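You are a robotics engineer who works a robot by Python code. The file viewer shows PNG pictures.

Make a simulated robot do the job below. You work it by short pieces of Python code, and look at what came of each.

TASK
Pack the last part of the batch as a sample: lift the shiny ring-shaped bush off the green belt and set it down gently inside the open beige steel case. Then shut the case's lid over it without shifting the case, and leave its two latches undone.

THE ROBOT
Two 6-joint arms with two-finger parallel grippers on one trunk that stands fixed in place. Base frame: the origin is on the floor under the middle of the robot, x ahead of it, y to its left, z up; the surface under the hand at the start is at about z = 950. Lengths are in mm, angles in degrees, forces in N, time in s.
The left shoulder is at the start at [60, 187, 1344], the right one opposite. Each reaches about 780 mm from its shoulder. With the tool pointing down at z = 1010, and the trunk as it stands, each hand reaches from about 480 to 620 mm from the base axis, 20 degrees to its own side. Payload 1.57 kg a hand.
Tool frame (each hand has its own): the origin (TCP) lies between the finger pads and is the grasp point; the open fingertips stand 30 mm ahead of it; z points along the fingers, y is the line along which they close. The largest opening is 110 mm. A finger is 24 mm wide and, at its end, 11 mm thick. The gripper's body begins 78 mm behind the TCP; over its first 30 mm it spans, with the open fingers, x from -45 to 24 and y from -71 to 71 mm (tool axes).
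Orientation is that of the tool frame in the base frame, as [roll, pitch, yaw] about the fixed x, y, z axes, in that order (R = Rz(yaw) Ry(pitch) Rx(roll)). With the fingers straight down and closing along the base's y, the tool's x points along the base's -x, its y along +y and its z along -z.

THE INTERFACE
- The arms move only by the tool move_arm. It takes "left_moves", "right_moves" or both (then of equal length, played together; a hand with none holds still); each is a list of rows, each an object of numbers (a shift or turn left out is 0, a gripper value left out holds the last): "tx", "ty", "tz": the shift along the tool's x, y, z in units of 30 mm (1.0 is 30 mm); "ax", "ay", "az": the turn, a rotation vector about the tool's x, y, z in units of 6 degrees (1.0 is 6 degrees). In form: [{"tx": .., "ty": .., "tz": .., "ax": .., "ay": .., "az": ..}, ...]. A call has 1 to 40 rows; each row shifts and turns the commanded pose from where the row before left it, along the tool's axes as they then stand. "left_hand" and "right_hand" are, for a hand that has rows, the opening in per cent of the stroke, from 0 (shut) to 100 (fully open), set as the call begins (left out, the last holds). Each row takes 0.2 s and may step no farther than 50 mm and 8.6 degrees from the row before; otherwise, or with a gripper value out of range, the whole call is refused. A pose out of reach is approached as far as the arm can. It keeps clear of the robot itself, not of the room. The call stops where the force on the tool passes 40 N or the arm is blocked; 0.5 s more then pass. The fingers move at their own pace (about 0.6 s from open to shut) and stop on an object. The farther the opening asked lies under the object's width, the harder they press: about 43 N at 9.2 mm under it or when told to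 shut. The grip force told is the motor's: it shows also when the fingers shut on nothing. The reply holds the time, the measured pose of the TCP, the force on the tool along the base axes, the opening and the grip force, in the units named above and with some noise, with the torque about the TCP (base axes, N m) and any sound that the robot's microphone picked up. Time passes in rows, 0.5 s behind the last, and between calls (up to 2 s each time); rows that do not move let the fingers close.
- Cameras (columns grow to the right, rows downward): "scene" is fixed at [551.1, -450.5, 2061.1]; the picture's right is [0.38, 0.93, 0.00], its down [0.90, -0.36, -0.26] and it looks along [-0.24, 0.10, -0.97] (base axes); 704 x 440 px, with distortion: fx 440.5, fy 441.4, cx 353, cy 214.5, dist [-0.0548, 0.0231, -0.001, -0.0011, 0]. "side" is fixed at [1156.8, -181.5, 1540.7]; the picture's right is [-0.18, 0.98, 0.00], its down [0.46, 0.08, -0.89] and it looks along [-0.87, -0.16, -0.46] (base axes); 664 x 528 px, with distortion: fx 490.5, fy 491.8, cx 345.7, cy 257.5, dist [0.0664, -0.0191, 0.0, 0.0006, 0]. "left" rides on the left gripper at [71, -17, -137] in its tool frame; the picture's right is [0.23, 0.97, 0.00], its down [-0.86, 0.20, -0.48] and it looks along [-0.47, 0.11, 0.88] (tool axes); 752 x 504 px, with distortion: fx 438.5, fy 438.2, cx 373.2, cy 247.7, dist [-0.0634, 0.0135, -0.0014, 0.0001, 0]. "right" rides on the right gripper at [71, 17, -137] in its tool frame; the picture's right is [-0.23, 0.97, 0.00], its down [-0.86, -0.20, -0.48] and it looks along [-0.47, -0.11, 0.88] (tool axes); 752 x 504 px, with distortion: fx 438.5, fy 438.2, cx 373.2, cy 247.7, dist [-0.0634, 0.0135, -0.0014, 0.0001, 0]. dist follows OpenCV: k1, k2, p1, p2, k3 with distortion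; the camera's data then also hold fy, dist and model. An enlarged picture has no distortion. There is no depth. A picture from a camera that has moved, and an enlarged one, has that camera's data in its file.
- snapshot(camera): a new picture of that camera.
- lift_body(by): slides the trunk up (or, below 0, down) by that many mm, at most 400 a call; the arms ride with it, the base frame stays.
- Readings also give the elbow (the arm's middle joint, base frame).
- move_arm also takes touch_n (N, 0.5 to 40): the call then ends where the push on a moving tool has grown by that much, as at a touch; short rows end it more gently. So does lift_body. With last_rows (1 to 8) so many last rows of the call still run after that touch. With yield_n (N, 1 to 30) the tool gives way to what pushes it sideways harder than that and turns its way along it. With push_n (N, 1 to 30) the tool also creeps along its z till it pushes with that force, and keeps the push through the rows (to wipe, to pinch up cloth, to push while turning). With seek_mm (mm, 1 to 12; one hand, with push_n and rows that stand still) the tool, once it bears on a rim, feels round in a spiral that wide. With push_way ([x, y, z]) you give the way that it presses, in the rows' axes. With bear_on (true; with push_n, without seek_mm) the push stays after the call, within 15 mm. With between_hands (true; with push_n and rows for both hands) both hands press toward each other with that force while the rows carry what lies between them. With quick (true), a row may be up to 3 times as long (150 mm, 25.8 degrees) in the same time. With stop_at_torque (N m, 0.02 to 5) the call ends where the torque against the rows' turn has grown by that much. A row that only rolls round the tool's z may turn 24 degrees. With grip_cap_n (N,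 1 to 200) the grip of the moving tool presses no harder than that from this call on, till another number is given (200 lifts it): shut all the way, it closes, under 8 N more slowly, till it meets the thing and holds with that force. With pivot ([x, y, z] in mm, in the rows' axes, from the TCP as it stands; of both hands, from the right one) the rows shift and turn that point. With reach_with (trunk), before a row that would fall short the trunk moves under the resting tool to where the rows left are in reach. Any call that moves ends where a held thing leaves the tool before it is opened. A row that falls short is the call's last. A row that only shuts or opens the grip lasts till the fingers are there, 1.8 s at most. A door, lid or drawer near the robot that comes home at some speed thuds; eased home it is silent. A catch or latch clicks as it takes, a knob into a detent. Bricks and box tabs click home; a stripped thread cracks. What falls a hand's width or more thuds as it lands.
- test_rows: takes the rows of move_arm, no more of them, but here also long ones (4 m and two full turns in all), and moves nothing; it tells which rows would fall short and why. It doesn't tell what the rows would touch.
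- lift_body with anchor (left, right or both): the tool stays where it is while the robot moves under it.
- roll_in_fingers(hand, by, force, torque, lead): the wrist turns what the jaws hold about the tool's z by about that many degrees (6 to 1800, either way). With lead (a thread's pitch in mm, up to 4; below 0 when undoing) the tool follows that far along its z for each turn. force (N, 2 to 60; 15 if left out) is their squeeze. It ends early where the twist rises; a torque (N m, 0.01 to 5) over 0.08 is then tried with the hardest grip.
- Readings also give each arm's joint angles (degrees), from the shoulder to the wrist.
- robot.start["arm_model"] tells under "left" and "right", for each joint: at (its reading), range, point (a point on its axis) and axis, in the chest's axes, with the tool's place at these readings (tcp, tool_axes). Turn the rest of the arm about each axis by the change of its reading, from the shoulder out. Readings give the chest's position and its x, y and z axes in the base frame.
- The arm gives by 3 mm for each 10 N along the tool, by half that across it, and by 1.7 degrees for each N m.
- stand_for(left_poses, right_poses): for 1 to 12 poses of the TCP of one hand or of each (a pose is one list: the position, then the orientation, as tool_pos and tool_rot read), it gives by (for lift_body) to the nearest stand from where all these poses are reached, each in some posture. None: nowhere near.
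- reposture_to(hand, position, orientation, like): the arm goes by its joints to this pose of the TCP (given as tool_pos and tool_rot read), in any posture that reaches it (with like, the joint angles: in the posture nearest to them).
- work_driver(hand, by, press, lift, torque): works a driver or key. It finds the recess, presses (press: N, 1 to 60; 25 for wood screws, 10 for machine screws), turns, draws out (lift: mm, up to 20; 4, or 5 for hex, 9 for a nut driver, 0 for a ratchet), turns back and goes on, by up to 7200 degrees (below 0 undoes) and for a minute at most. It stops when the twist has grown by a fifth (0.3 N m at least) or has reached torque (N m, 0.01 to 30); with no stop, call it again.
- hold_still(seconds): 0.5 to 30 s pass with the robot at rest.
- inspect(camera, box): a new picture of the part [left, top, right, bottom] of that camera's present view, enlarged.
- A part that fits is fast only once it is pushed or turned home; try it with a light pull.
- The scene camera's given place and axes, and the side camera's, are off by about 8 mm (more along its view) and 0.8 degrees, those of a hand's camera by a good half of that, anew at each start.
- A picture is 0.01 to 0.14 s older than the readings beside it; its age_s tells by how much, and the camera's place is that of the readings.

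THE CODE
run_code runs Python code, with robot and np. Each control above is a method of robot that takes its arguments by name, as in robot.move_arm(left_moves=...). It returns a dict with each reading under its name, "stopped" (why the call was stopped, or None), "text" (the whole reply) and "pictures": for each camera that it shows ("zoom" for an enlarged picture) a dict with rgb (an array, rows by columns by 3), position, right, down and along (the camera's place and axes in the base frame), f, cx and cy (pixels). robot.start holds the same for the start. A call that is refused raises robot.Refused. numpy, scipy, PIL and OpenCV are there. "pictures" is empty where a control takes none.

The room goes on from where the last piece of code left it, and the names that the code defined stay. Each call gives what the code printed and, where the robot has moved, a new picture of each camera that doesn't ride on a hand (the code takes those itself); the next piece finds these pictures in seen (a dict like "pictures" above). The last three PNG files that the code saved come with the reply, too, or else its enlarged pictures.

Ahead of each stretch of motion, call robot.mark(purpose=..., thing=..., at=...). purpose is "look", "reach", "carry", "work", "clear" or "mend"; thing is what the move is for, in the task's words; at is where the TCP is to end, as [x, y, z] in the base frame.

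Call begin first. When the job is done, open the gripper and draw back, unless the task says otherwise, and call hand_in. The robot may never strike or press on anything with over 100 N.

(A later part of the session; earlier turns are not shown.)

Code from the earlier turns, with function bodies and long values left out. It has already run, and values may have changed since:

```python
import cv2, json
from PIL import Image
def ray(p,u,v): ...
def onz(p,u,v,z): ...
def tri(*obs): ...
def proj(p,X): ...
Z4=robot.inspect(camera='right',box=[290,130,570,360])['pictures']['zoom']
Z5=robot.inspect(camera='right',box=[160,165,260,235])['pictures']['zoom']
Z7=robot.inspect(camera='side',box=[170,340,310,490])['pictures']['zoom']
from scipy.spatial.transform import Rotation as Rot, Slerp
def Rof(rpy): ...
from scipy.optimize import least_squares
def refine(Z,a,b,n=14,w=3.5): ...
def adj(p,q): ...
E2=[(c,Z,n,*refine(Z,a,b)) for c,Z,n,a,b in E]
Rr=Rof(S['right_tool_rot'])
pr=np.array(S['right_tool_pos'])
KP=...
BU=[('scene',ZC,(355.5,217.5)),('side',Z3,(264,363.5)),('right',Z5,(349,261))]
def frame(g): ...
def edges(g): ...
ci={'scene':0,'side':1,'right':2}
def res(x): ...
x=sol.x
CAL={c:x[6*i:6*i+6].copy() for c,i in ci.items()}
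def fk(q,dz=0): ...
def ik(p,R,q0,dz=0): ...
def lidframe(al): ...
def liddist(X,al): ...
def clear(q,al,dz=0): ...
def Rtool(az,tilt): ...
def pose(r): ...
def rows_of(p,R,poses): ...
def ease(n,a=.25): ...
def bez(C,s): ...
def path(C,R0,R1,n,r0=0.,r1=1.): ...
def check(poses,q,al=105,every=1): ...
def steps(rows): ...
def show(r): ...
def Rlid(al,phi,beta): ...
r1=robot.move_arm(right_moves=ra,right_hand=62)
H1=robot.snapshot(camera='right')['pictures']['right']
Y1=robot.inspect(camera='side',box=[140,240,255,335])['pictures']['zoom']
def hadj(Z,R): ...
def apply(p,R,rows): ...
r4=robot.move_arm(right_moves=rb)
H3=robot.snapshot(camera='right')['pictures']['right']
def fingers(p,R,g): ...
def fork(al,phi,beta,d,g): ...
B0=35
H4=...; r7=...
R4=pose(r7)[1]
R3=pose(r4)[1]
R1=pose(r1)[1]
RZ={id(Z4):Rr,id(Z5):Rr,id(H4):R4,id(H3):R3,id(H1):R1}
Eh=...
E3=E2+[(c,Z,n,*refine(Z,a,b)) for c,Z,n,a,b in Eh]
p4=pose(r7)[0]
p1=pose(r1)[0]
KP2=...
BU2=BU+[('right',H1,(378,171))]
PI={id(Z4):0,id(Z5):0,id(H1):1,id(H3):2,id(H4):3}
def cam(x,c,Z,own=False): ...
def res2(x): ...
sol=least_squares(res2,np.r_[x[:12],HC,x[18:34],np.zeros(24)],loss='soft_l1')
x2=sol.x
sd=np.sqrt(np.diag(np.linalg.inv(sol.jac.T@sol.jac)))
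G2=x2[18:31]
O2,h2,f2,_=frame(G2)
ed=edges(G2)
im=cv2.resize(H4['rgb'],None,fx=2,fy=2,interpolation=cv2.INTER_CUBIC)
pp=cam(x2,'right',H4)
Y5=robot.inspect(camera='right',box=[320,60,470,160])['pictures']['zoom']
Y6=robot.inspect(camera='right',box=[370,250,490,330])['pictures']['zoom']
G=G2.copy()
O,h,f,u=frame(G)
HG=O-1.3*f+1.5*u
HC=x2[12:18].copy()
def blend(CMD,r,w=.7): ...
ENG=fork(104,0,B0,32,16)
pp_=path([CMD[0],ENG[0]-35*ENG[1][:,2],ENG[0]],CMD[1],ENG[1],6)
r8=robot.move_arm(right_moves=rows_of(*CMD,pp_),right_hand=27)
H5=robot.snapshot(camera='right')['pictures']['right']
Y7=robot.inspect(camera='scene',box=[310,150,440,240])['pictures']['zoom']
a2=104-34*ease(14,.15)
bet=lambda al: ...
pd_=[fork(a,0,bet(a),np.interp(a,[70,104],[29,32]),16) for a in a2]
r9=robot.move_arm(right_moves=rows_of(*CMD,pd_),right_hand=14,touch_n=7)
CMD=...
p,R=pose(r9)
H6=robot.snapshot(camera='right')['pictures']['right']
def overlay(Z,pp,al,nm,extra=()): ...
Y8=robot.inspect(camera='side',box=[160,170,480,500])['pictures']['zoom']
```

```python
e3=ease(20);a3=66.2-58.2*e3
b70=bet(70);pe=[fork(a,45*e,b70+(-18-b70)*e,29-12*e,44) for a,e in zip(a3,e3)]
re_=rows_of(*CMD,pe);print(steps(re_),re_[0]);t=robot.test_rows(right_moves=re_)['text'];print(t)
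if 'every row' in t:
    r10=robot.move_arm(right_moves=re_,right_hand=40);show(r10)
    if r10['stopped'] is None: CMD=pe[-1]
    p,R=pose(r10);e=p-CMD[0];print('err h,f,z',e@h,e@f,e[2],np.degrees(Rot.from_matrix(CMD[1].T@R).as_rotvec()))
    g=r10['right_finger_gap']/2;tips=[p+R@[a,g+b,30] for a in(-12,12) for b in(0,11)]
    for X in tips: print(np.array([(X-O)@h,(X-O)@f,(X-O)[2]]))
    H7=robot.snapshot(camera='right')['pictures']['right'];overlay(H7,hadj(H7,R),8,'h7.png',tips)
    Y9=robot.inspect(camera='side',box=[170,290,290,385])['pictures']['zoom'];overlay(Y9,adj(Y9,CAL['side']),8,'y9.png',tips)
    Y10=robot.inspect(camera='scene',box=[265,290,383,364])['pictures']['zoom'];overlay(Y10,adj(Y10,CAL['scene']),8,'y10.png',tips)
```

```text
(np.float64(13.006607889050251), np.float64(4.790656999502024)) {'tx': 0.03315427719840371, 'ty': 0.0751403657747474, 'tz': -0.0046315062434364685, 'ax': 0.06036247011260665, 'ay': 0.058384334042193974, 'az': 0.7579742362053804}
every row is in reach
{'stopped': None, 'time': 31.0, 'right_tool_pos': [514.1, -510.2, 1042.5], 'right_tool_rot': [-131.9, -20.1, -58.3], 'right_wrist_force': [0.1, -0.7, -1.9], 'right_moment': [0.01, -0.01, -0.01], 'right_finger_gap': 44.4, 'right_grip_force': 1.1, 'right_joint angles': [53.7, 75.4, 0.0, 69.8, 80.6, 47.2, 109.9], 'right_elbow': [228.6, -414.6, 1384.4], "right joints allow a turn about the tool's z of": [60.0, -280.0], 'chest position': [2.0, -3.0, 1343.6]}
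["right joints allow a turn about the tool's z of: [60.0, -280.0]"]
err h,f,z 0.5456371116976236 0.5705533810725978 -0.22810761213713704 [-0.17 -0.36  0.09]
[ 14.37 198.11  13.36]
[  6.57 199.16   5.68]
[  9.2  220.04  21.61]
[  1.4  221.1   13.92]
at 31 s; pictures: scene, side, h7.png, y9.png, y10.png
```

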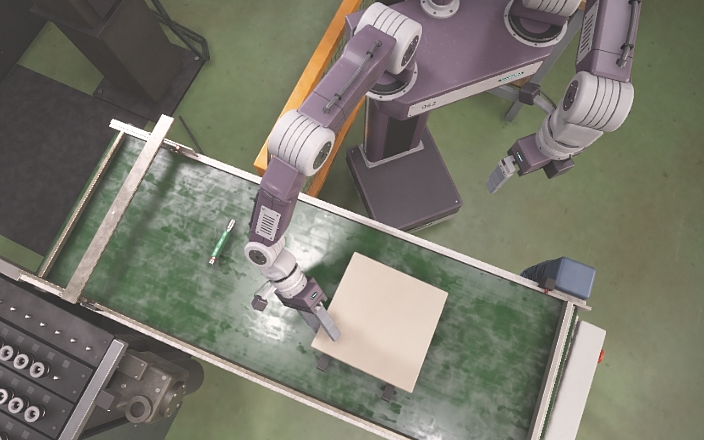

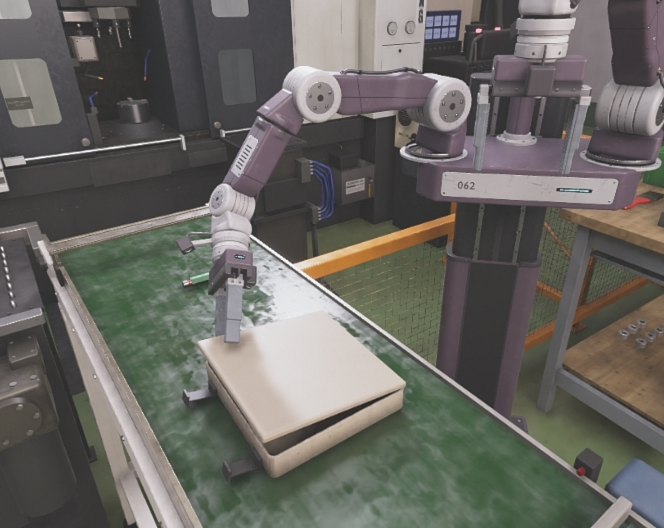

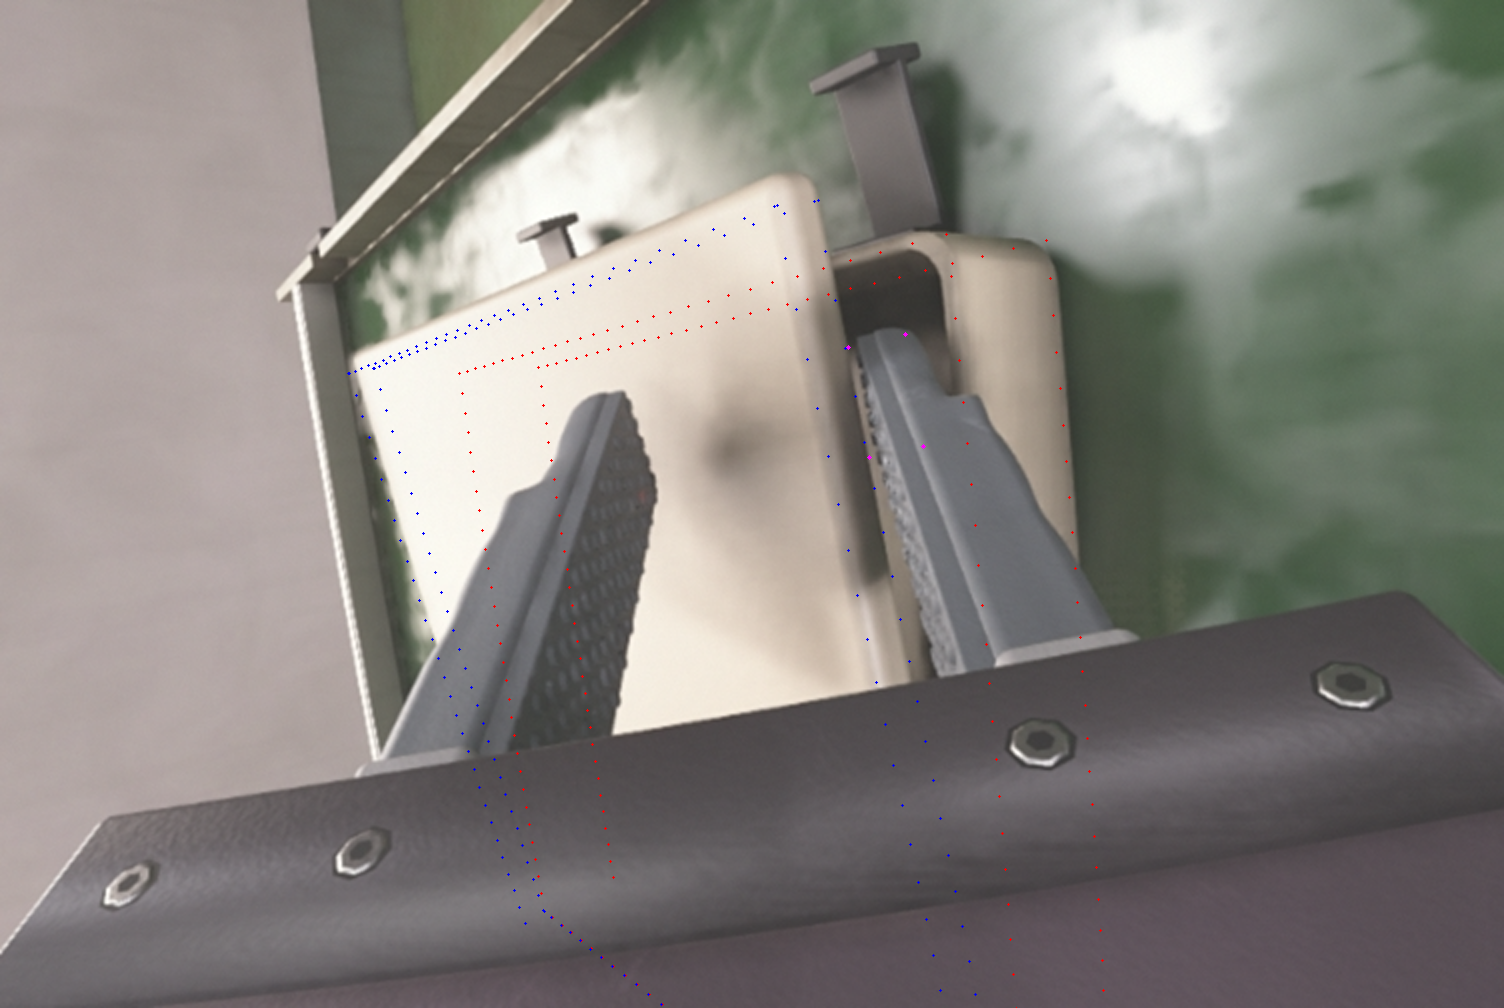

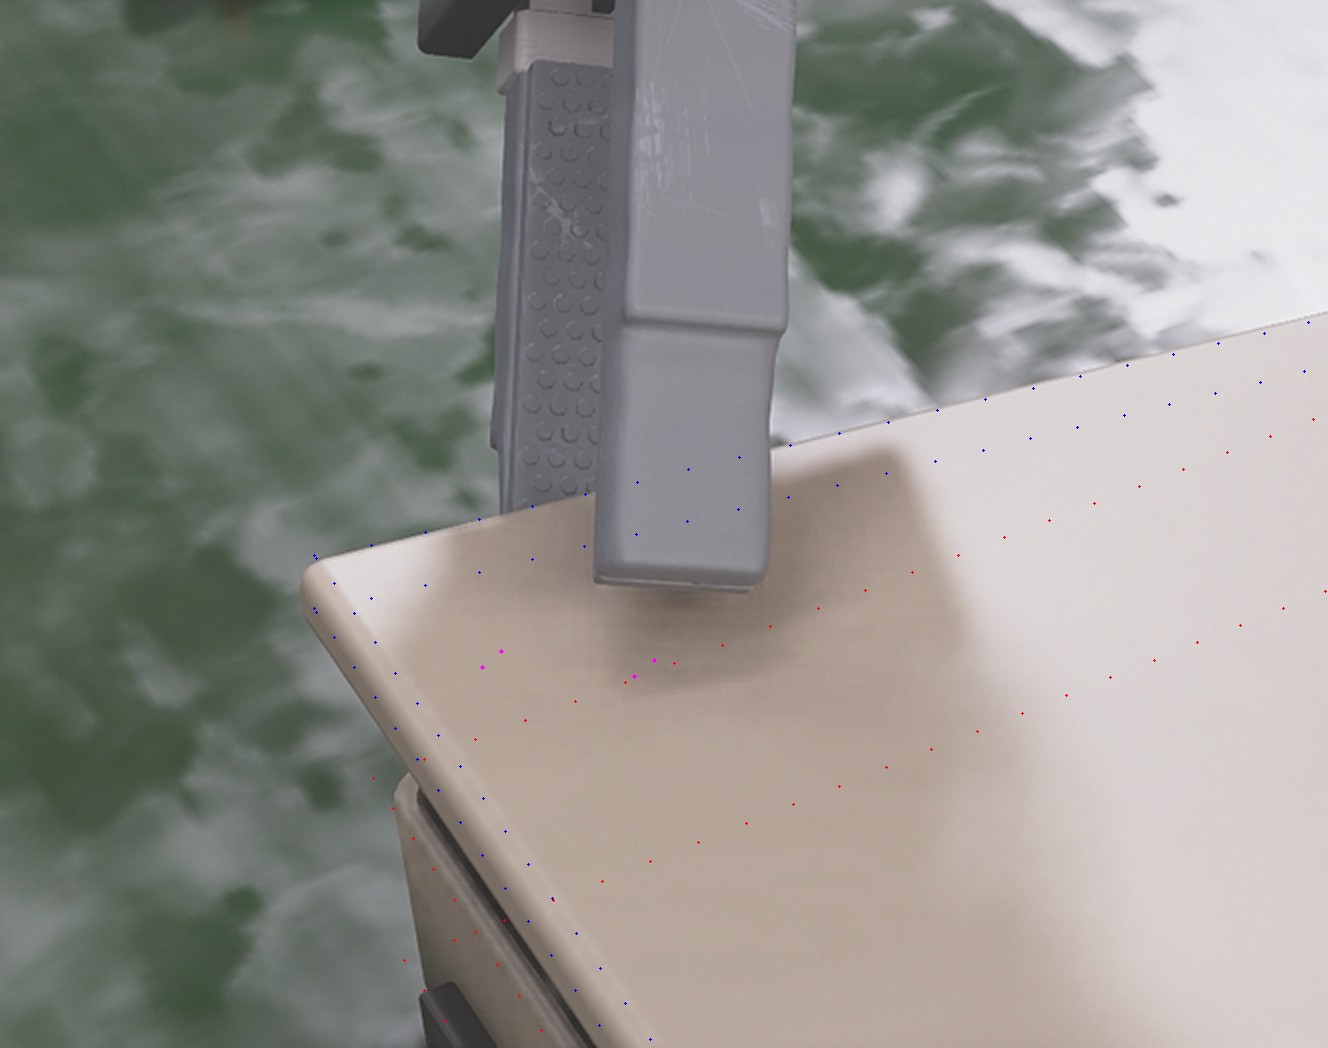

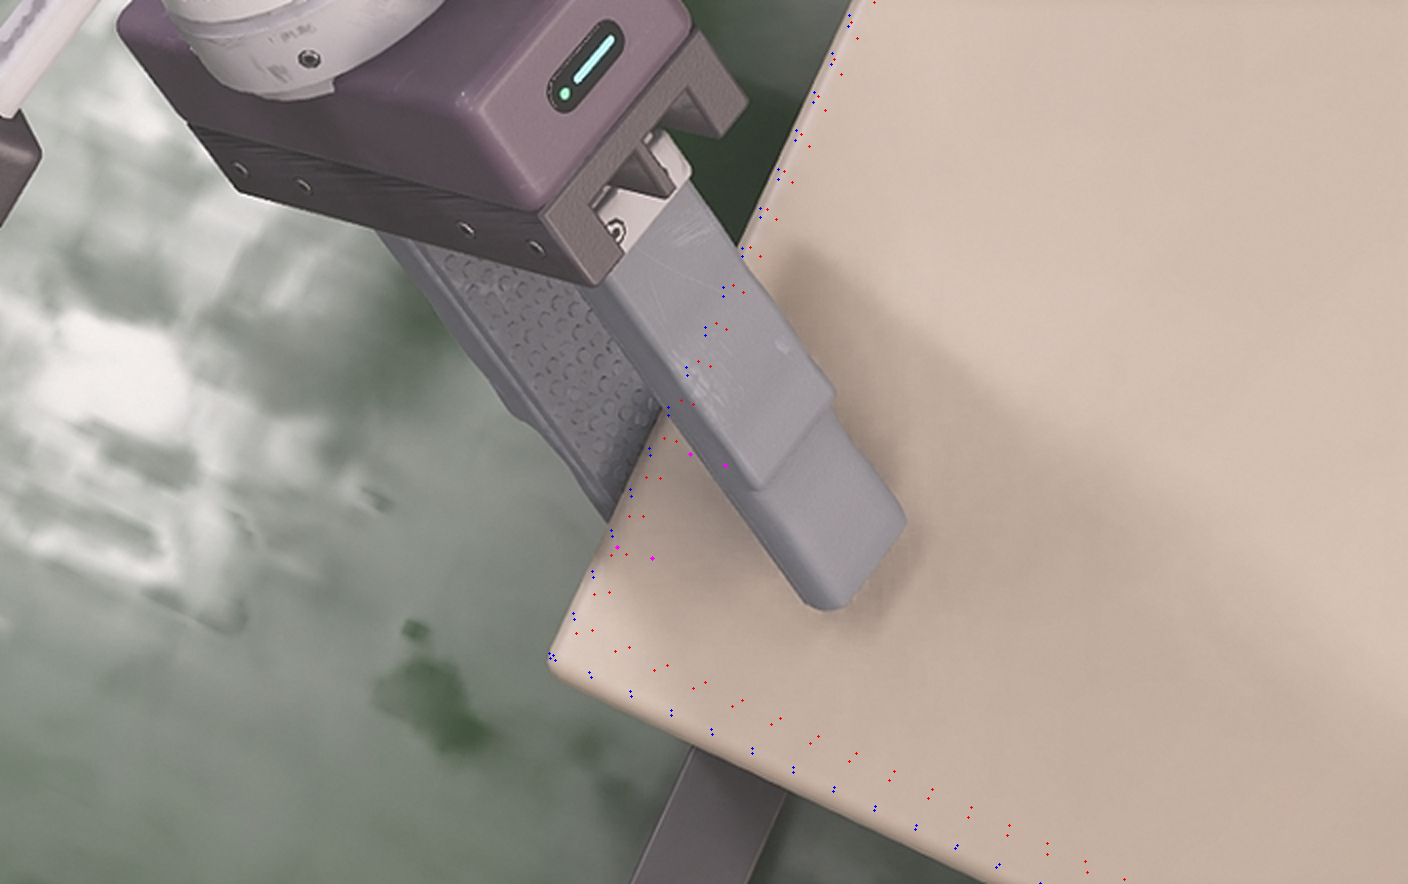

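```python
way=np.array([[14.4,13.4],[7.8,9.1],[0,1.3],[-2,0.2],[-6,0]])
L=np.r_[0,np.cumsum(np.linalg.norm(np.diff(way,axis=0),axis=1))]
st=np.cumsum([2,3,3,3,2.5,2,1.6,1.4,1.4,1.4,1.8,2.2]);st*=L[-1]/st[-1]
pf=[(CMD[0]+(np.interp(s,L,way[:,0])-14.4)*h+(np.interp(s,L,way[:,1])-13.4)*u+1.5*s/L[-1]*f,CMD[1]) for s in st]
robot.mark(purpose='work',thing="shut the case's lid",at=[float(v) for v in pf[-1][0].round()])
r11=robot.move_arm(right_moves=rows_of(*CMD,pf),touch_n=5);show(r11)
if r11['stopped'] is None: CMD=pf[-1]
p,R=pose(r11);g=r11['right_finger_gap']/2;tips=[p+R@[a,g+b,30] for a in(-12,12) for b in(0,11)]
for X in tips: print(np.array([(X-O)@h,(X-O)@f,(X-O)[2]]))
H8=robot.snapshot(camera='right')['pictures']['right'];Image.fromarray(H8['rgb']).save('h8.png')
Y11=robot.inspect(camera='side',box=[160,170,480,500])['pictures']['zoom'];overlay(Y11,adj(Y11,CAL['side']),0,'y11.png',tips)
```

```text
{'stopped': "stopped in row 6 (right hand): the force on the tool changed by as much as was asked; the commanded pose now lies on the row's line, as far along as the tool got", 'time': 32.7, 'right_tool_pos': [509.1, -515.7, 1037.6], 'right_tool_rot': [-131.5, -20.2, -58.4], 'right_wrist_force': [-0.6, -1.1, 1.9], 'right_moment': [0.05, 0.01, -0.03], 'right_finger_gap': 44.5, 'right_grip_force': 0.1, 'right_joint angles': [54.8, 76.9, 0.0, 67.8, 79.5, 48.2, 110.5], 'right_elbow': [222.8, -422.8, 1373.8], "right joints allow a turn about the tool's z of": [60.0, -280.0], 'chest position': [1.7, -2.2, 1343.6]}
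["right joints allow a turn about the tool's z of: [60.0, -280.0]", "stopped in row 6 (right hand): the force on the tool changed by as much as was asked; the commanded pose now lies on the row's line, as far along as the tool got"]
[  7.14 198.59   8.48]
[ -0.61 199.67   0.75]
[  1.93 220.5   16.77]
[ -5.82 221.59   9.04]
at 33 s; pictures: scene, side, h8.png, y11.png
```

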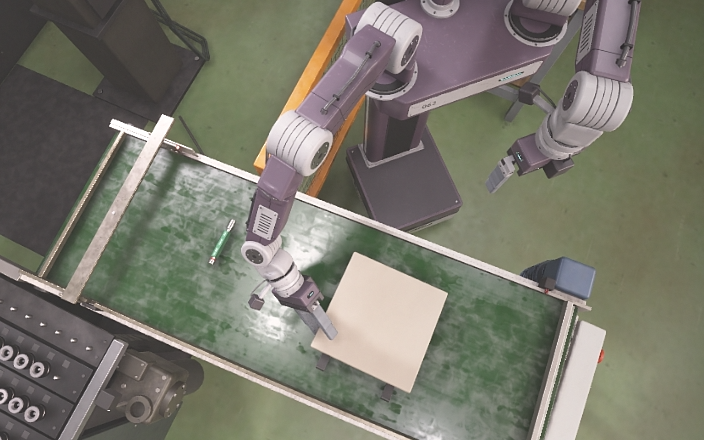

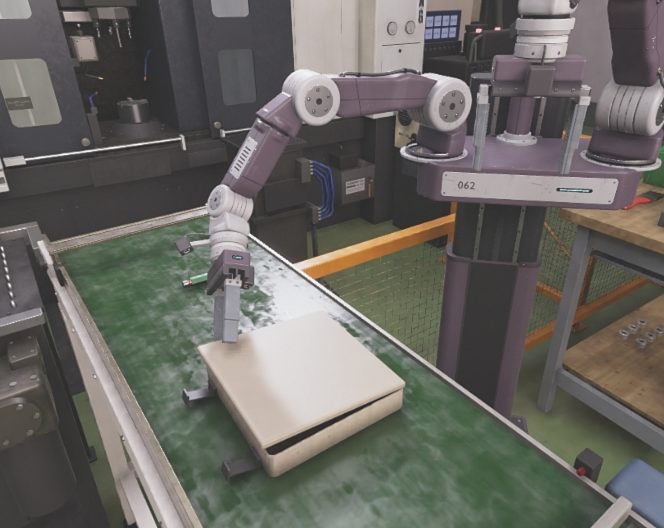

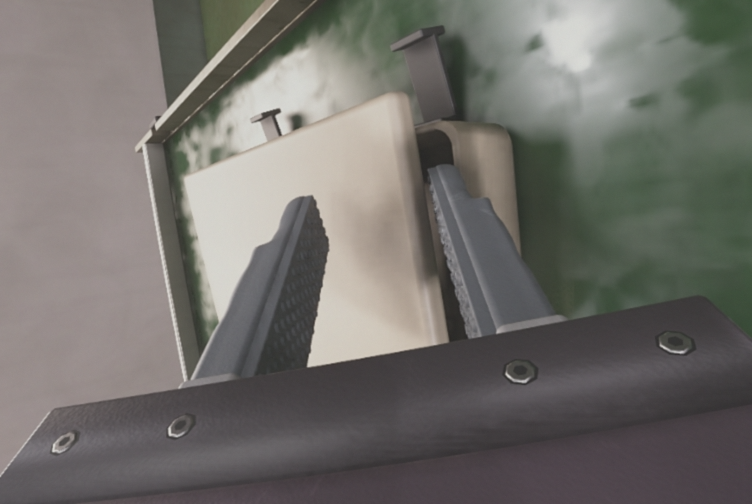

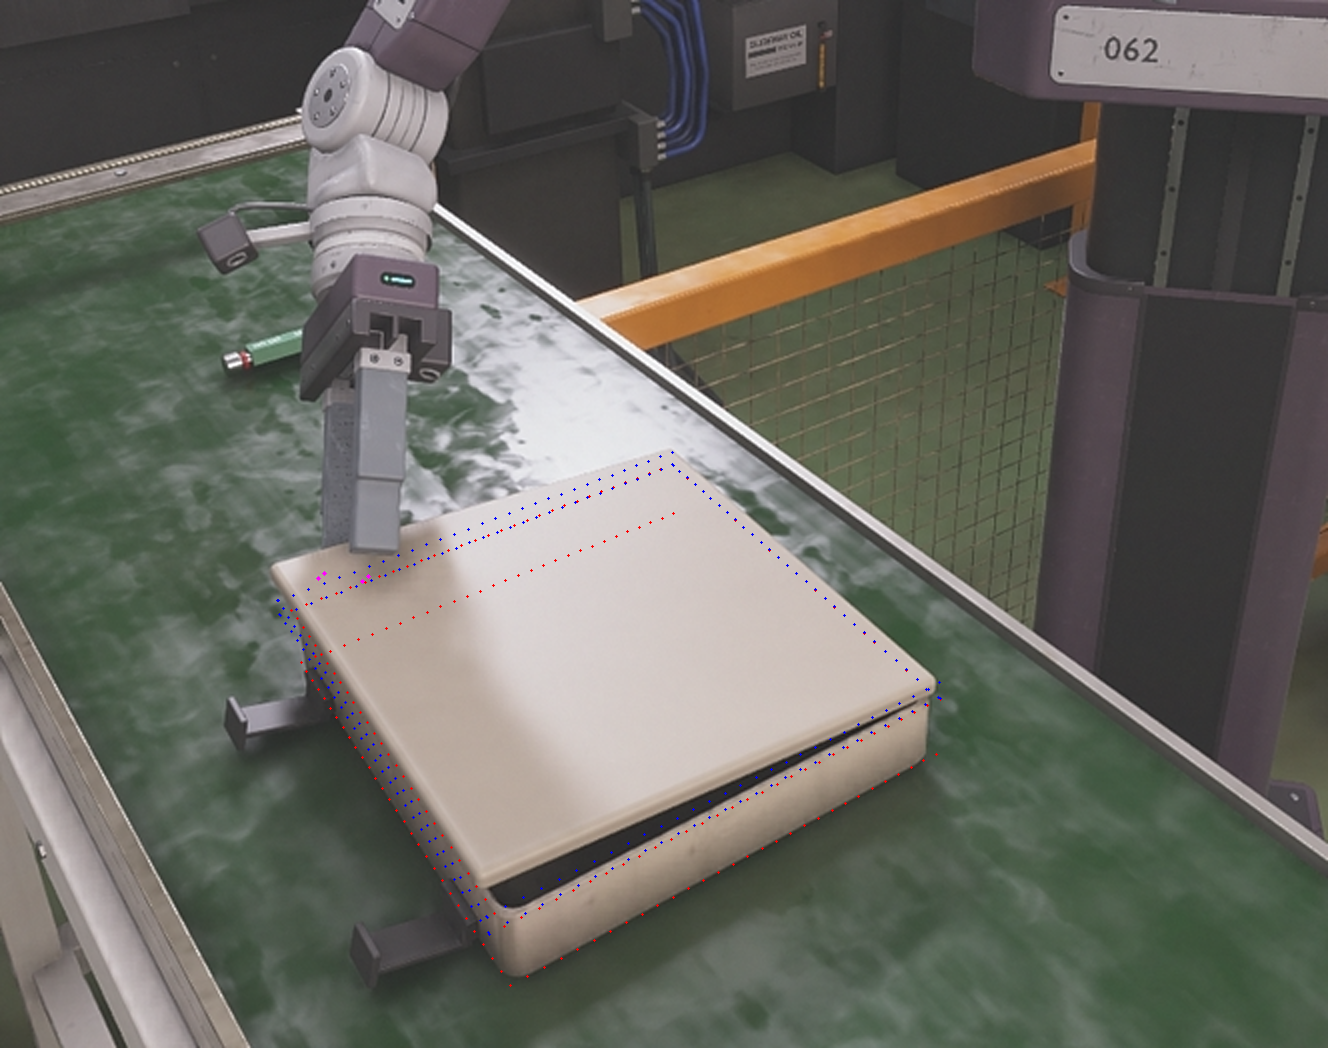

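```python
def caseshift():
    Zn=robot.inspect(camera='side',box=[170,340,310,490])['pictures']['zoom'];pp=adj(Zn,CAL['side'])
    for (x0_,y0_,x1_,y1_) in((122,166,175,238),(262,414,320,500),(420,440,490,490)):
        T=Z7['rgb'][y0_:y1_,x0_:x1_];m=cv2.matchTemplate(Zn['rgb'][y0_-22:y1_+22,x0_-22:x1_+22],T,cv2.TM_CCOEFF_NORMED);_,s,_,l=cv2.minMaxLoc(m)
        c=np.array([(x0_+x1_)/2,(y0_+y1_)/2]);d=np.array(l)-22;e=onz(pp,*(c+d),962)-onz(pp,*c,962);print('px',d,round(s,2),'h,f',round(e@h,1),round(e@f,1))
    return Zn
Zn=caseshift();Image.fromarray(Zn['rgb']).save('zn.png')
Y12=robot.inspect(camera='right',box=[380,85,560,235])['pictures']['zoom'];overlay(Y12,hadj(Y12,R),5.2,'y12.png',tips)
```

```text
px [ 0 -3] 0.99 h,f -1.9 -0.7
px [-2 -1] 0.83 h,f -0.9 0.5
px [-3 -2] 0.99 h,f -1.5 0.5
at 33 s; pictures: zn.png, y12.png
```

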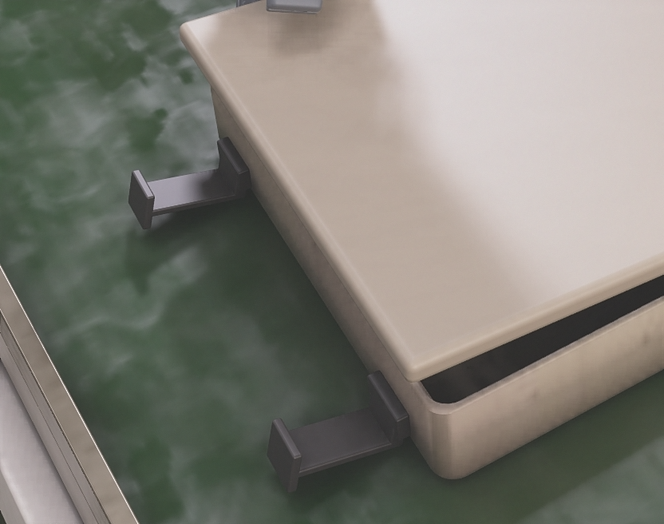

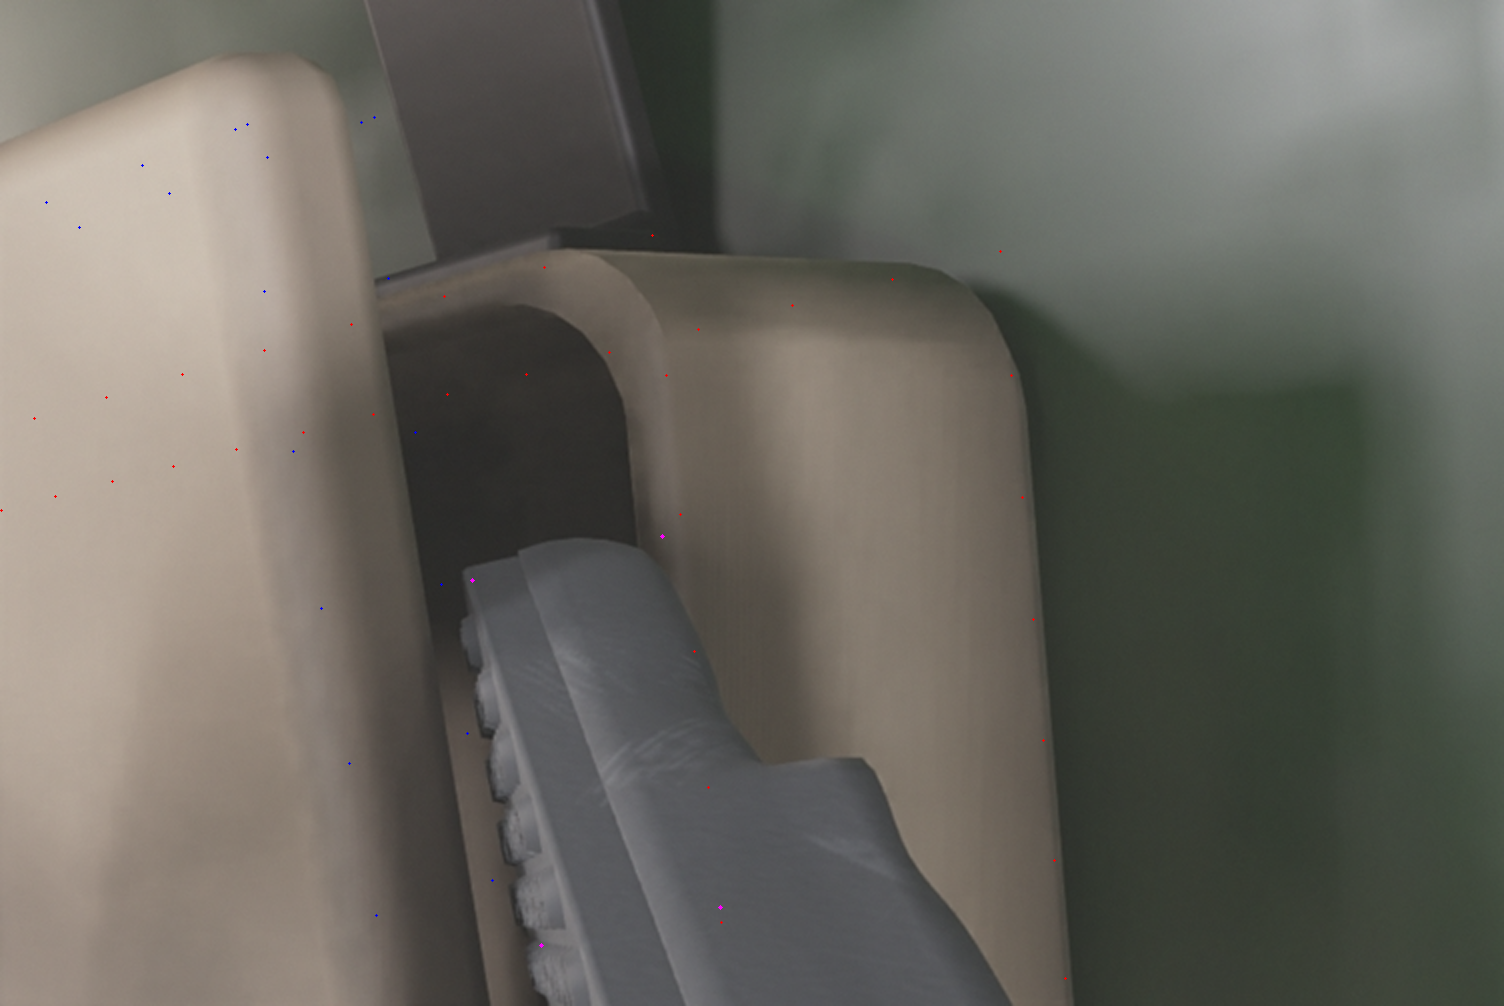

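```python
CMD=(pose(r11)[0],CMD[1])
dd=[(-.2,1.4),(-1.6,1.6),(-3.2,.6),(-4.5,-1.2),(-5.7,-2.6),(-6.8,-3.8),(-7.8,-4.8),(-8.8,-5.7),(-9.9,-6.4),(-11.2,-6.8),(-13,-7),(-15,-7)]
pg=[(CMD[0]+a*h+b*u,CMD[1]) for a,b in dd]
robot.mark(purpose='work',thing="shut the case's lid",at=[float(v) for v in pg[-1][0].round()])
r12=robot.move_arm(right_moves=rows_of(*CMD,pg),touch_n=7);show(r12)
if r12['stopped'] is None: CMD=pg[-1]
p,R=pose(r12);g=r12['right_finger_gap']/2;tips=[p+R@[a,g+b,30] for a in(-12,12) for b in(0,11)]
for X in tips: print(np.array([(X-O)@h,(X-O)@f,(X-O)[2]]))
H9=robot.snapshot(camera='right')['pictures']['right'];Image.fromarray(H9['rgb']).save('h9.png')
Zn=caseshift();Image.fromarray(Zn['rgb']).save('zn.png')
```

```text
{'stopped': None, 'time': 35.4, 'right_tool_pos': [498.7, -525.4, 1031.0], 'right_tool_rot': [-131.6, -20.1, -58.3], 'right_wrist_force': [-0.3, -0.5, 0.2], 'right_moment': [0.0, 0.0, 0.0], 'right_finger_gap': 44.3, 'right_grip_force': 0.0, 'right_joint angles': [56.6, 78.7, 0.0, 65.6, 77.9, 49.3, 110.6], 'right_elbow': [219.4, -426.3, 1366.0], "right joints allow a turn about the tool's z of": [60.0, -280.0], 'chest position': [2.1, -2.6, 1343.6]}
["right joints allow a turn about the tool's z of: [60.0, -280.0]", 'heard: thud']
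[ -7.05 198.     1.94]
[-14.8  199.08  -5.79]
[-12.22 219.94  10.18]
[-19.97 221.02   2.46]
px [1 4] 0.99 h,f 2.8 0.5
px [4 5] 0.81 h,f 3.1 -0.4
px [4 4] 0.99 h,f 2.5 -0.4
at 35 s; pictures: scene, side, h9.png, zn.png
```

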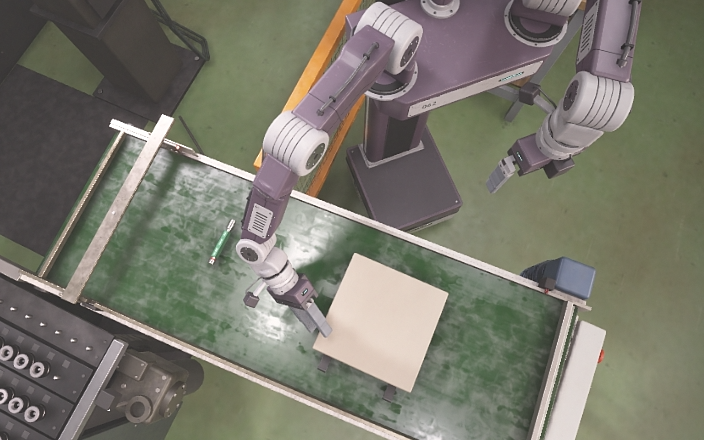

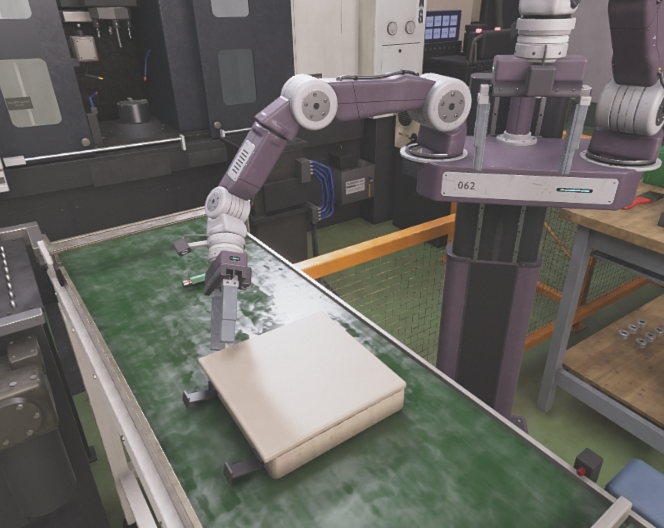

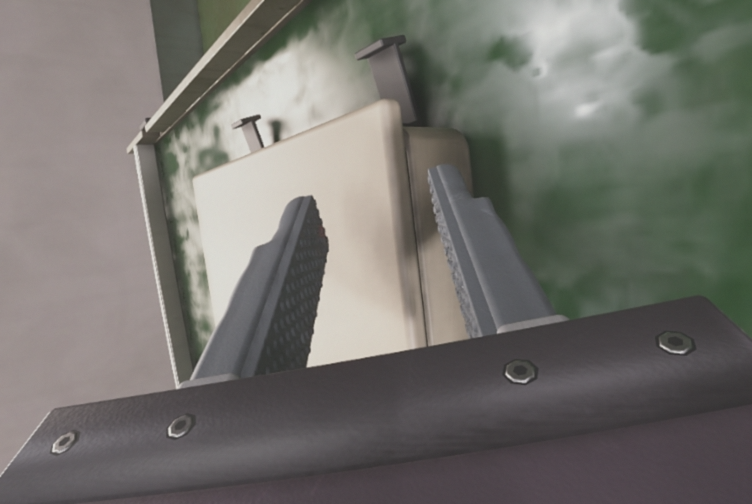

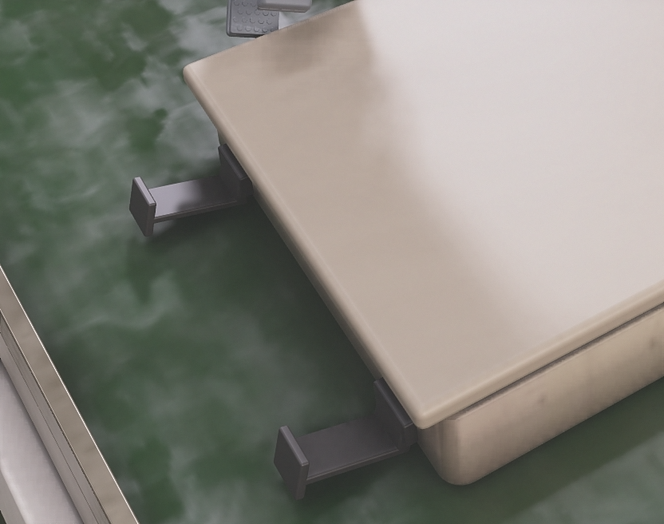

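```python
END=CMD[0]-95*CMD[1][:,2]+70*u-25*h
ph=path([CMD[0],CMD[0]-70*CMD[1][:,2],END],CMD[1],CMD[1],9);rh=rows_of(*CMD,ph)
t=robot.test_rows(right_moves=rh)['text'];print(t)
if 'every row' in t:
    robot.mark(purpose='clear',thing="case's lid",at=[float(v) for v in END.round()])
    r13=robot.move_arm(right_moves=rh,right_hand=100);show(r13)
Zn=caseshift()
Y13=robot.inspect(camera='side',box=[160,250,430,495])['pictures']['zoom'];Image.fromarray(Y13['rgb']).save('y13.png')
Y14=robot.inspect(camera='scene',box=[290,180,510,420])['pictures']['zoom'];overlay(Y14,adj(Y14,CAL['scene']),0,'y14.png')
Y15=robot.inspect(camera='side',box=[250,365,415,490])['pictures']['zoom'];Image.fromarray(Y15['rgb']).save('y15.png')
```

```text
every row is in reach
{'stopped': None, 'time': 37.6, 'right_tool_pos': [409.6, -561.7, 1160.7], 'right_tool_rot': [-131.7, -20.2, -58.3], 'right_wrist_force': [-0.5, -0.3, -0.1], 'right_moment': [0.01, 0.04, -0.01], 'right_finger_gap': 109.9, 'right_grip_force': 0.0, 'right_joint angles': [68.5, 56.0, 0.0, 81.3, 65.4, 58.3, 115.9], 'right_elbow': [153.5, -423.7, 1479.9], "right joints allow a turn about the tool's z of": [50.0, -280.0], 'chest position': [1.6, -2.5, 1343.6]}
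["right joints allow a turn about the tool's z of: [50.0, -280.0]"]
px [1 4] 0.89 h,f 2.8 0.5
px [4 5] 0.84 h,f 3.1 -0.4
px [4 4] 0.99 h,f 2.5 -0.4
at 38 s; pictures: scene, side, y13.png, y14.png, y15.png
```

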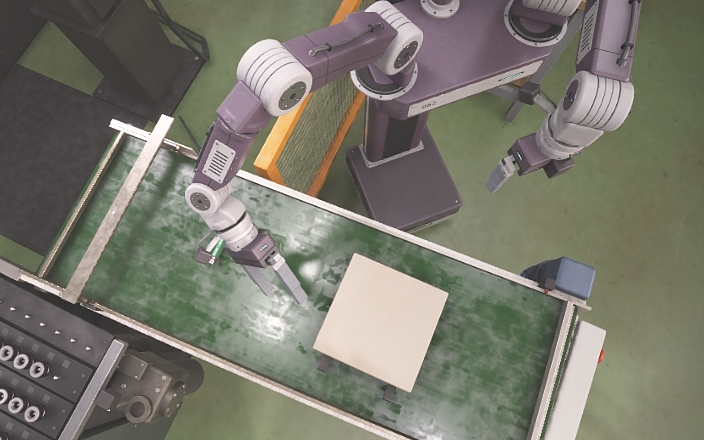

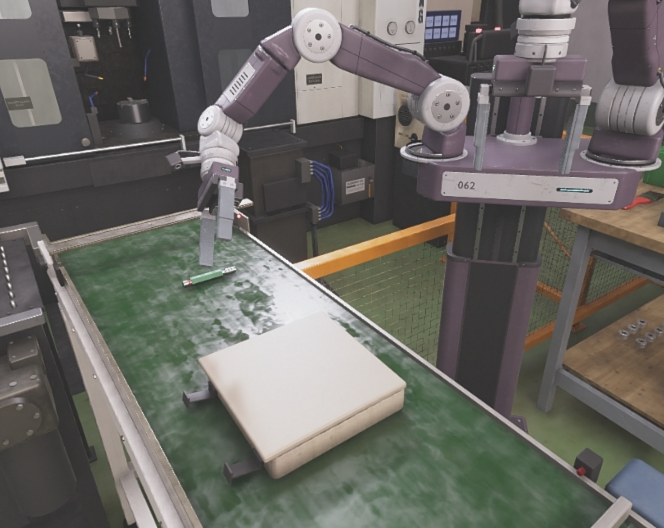

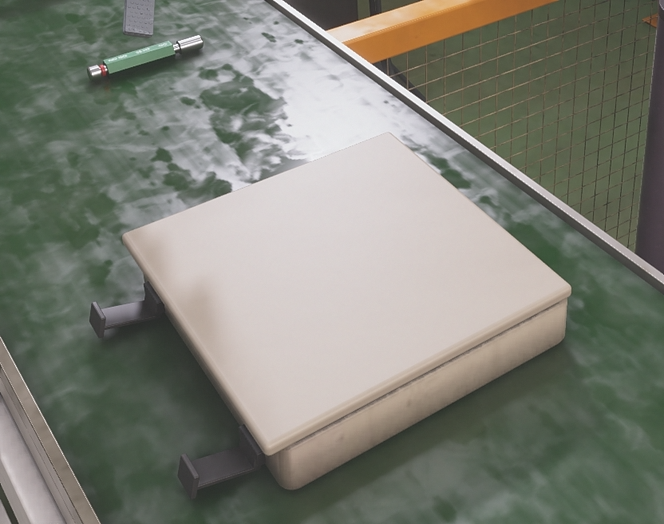

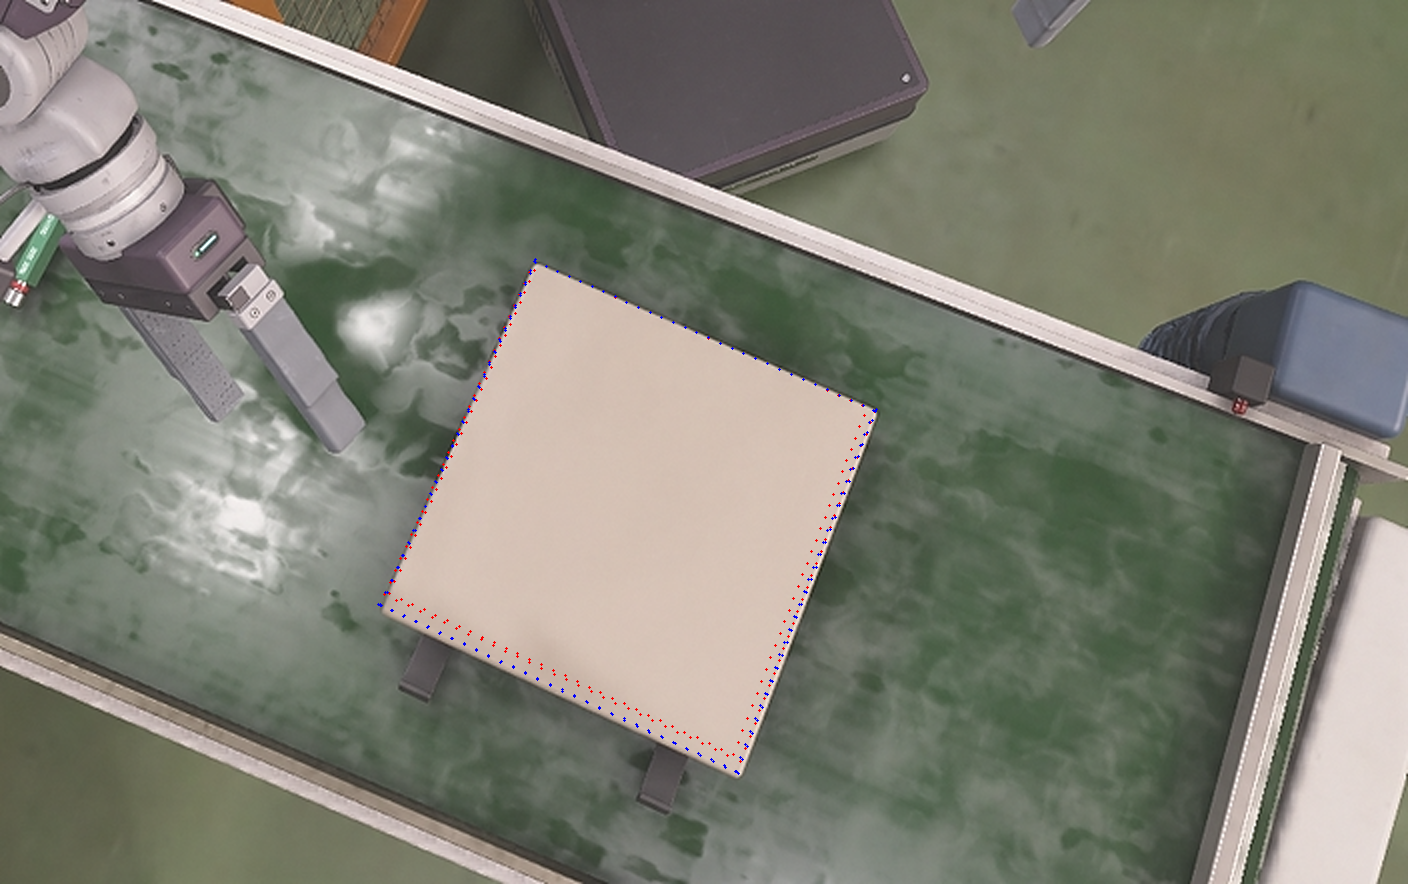

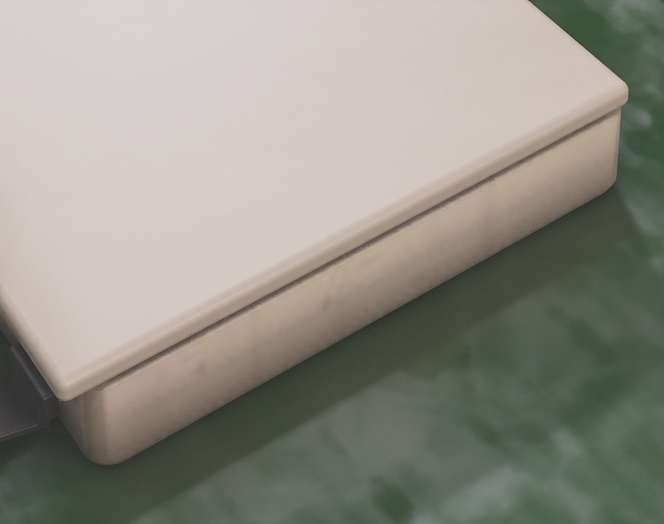

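Request:
hand_in()

```text
Handed in.
```

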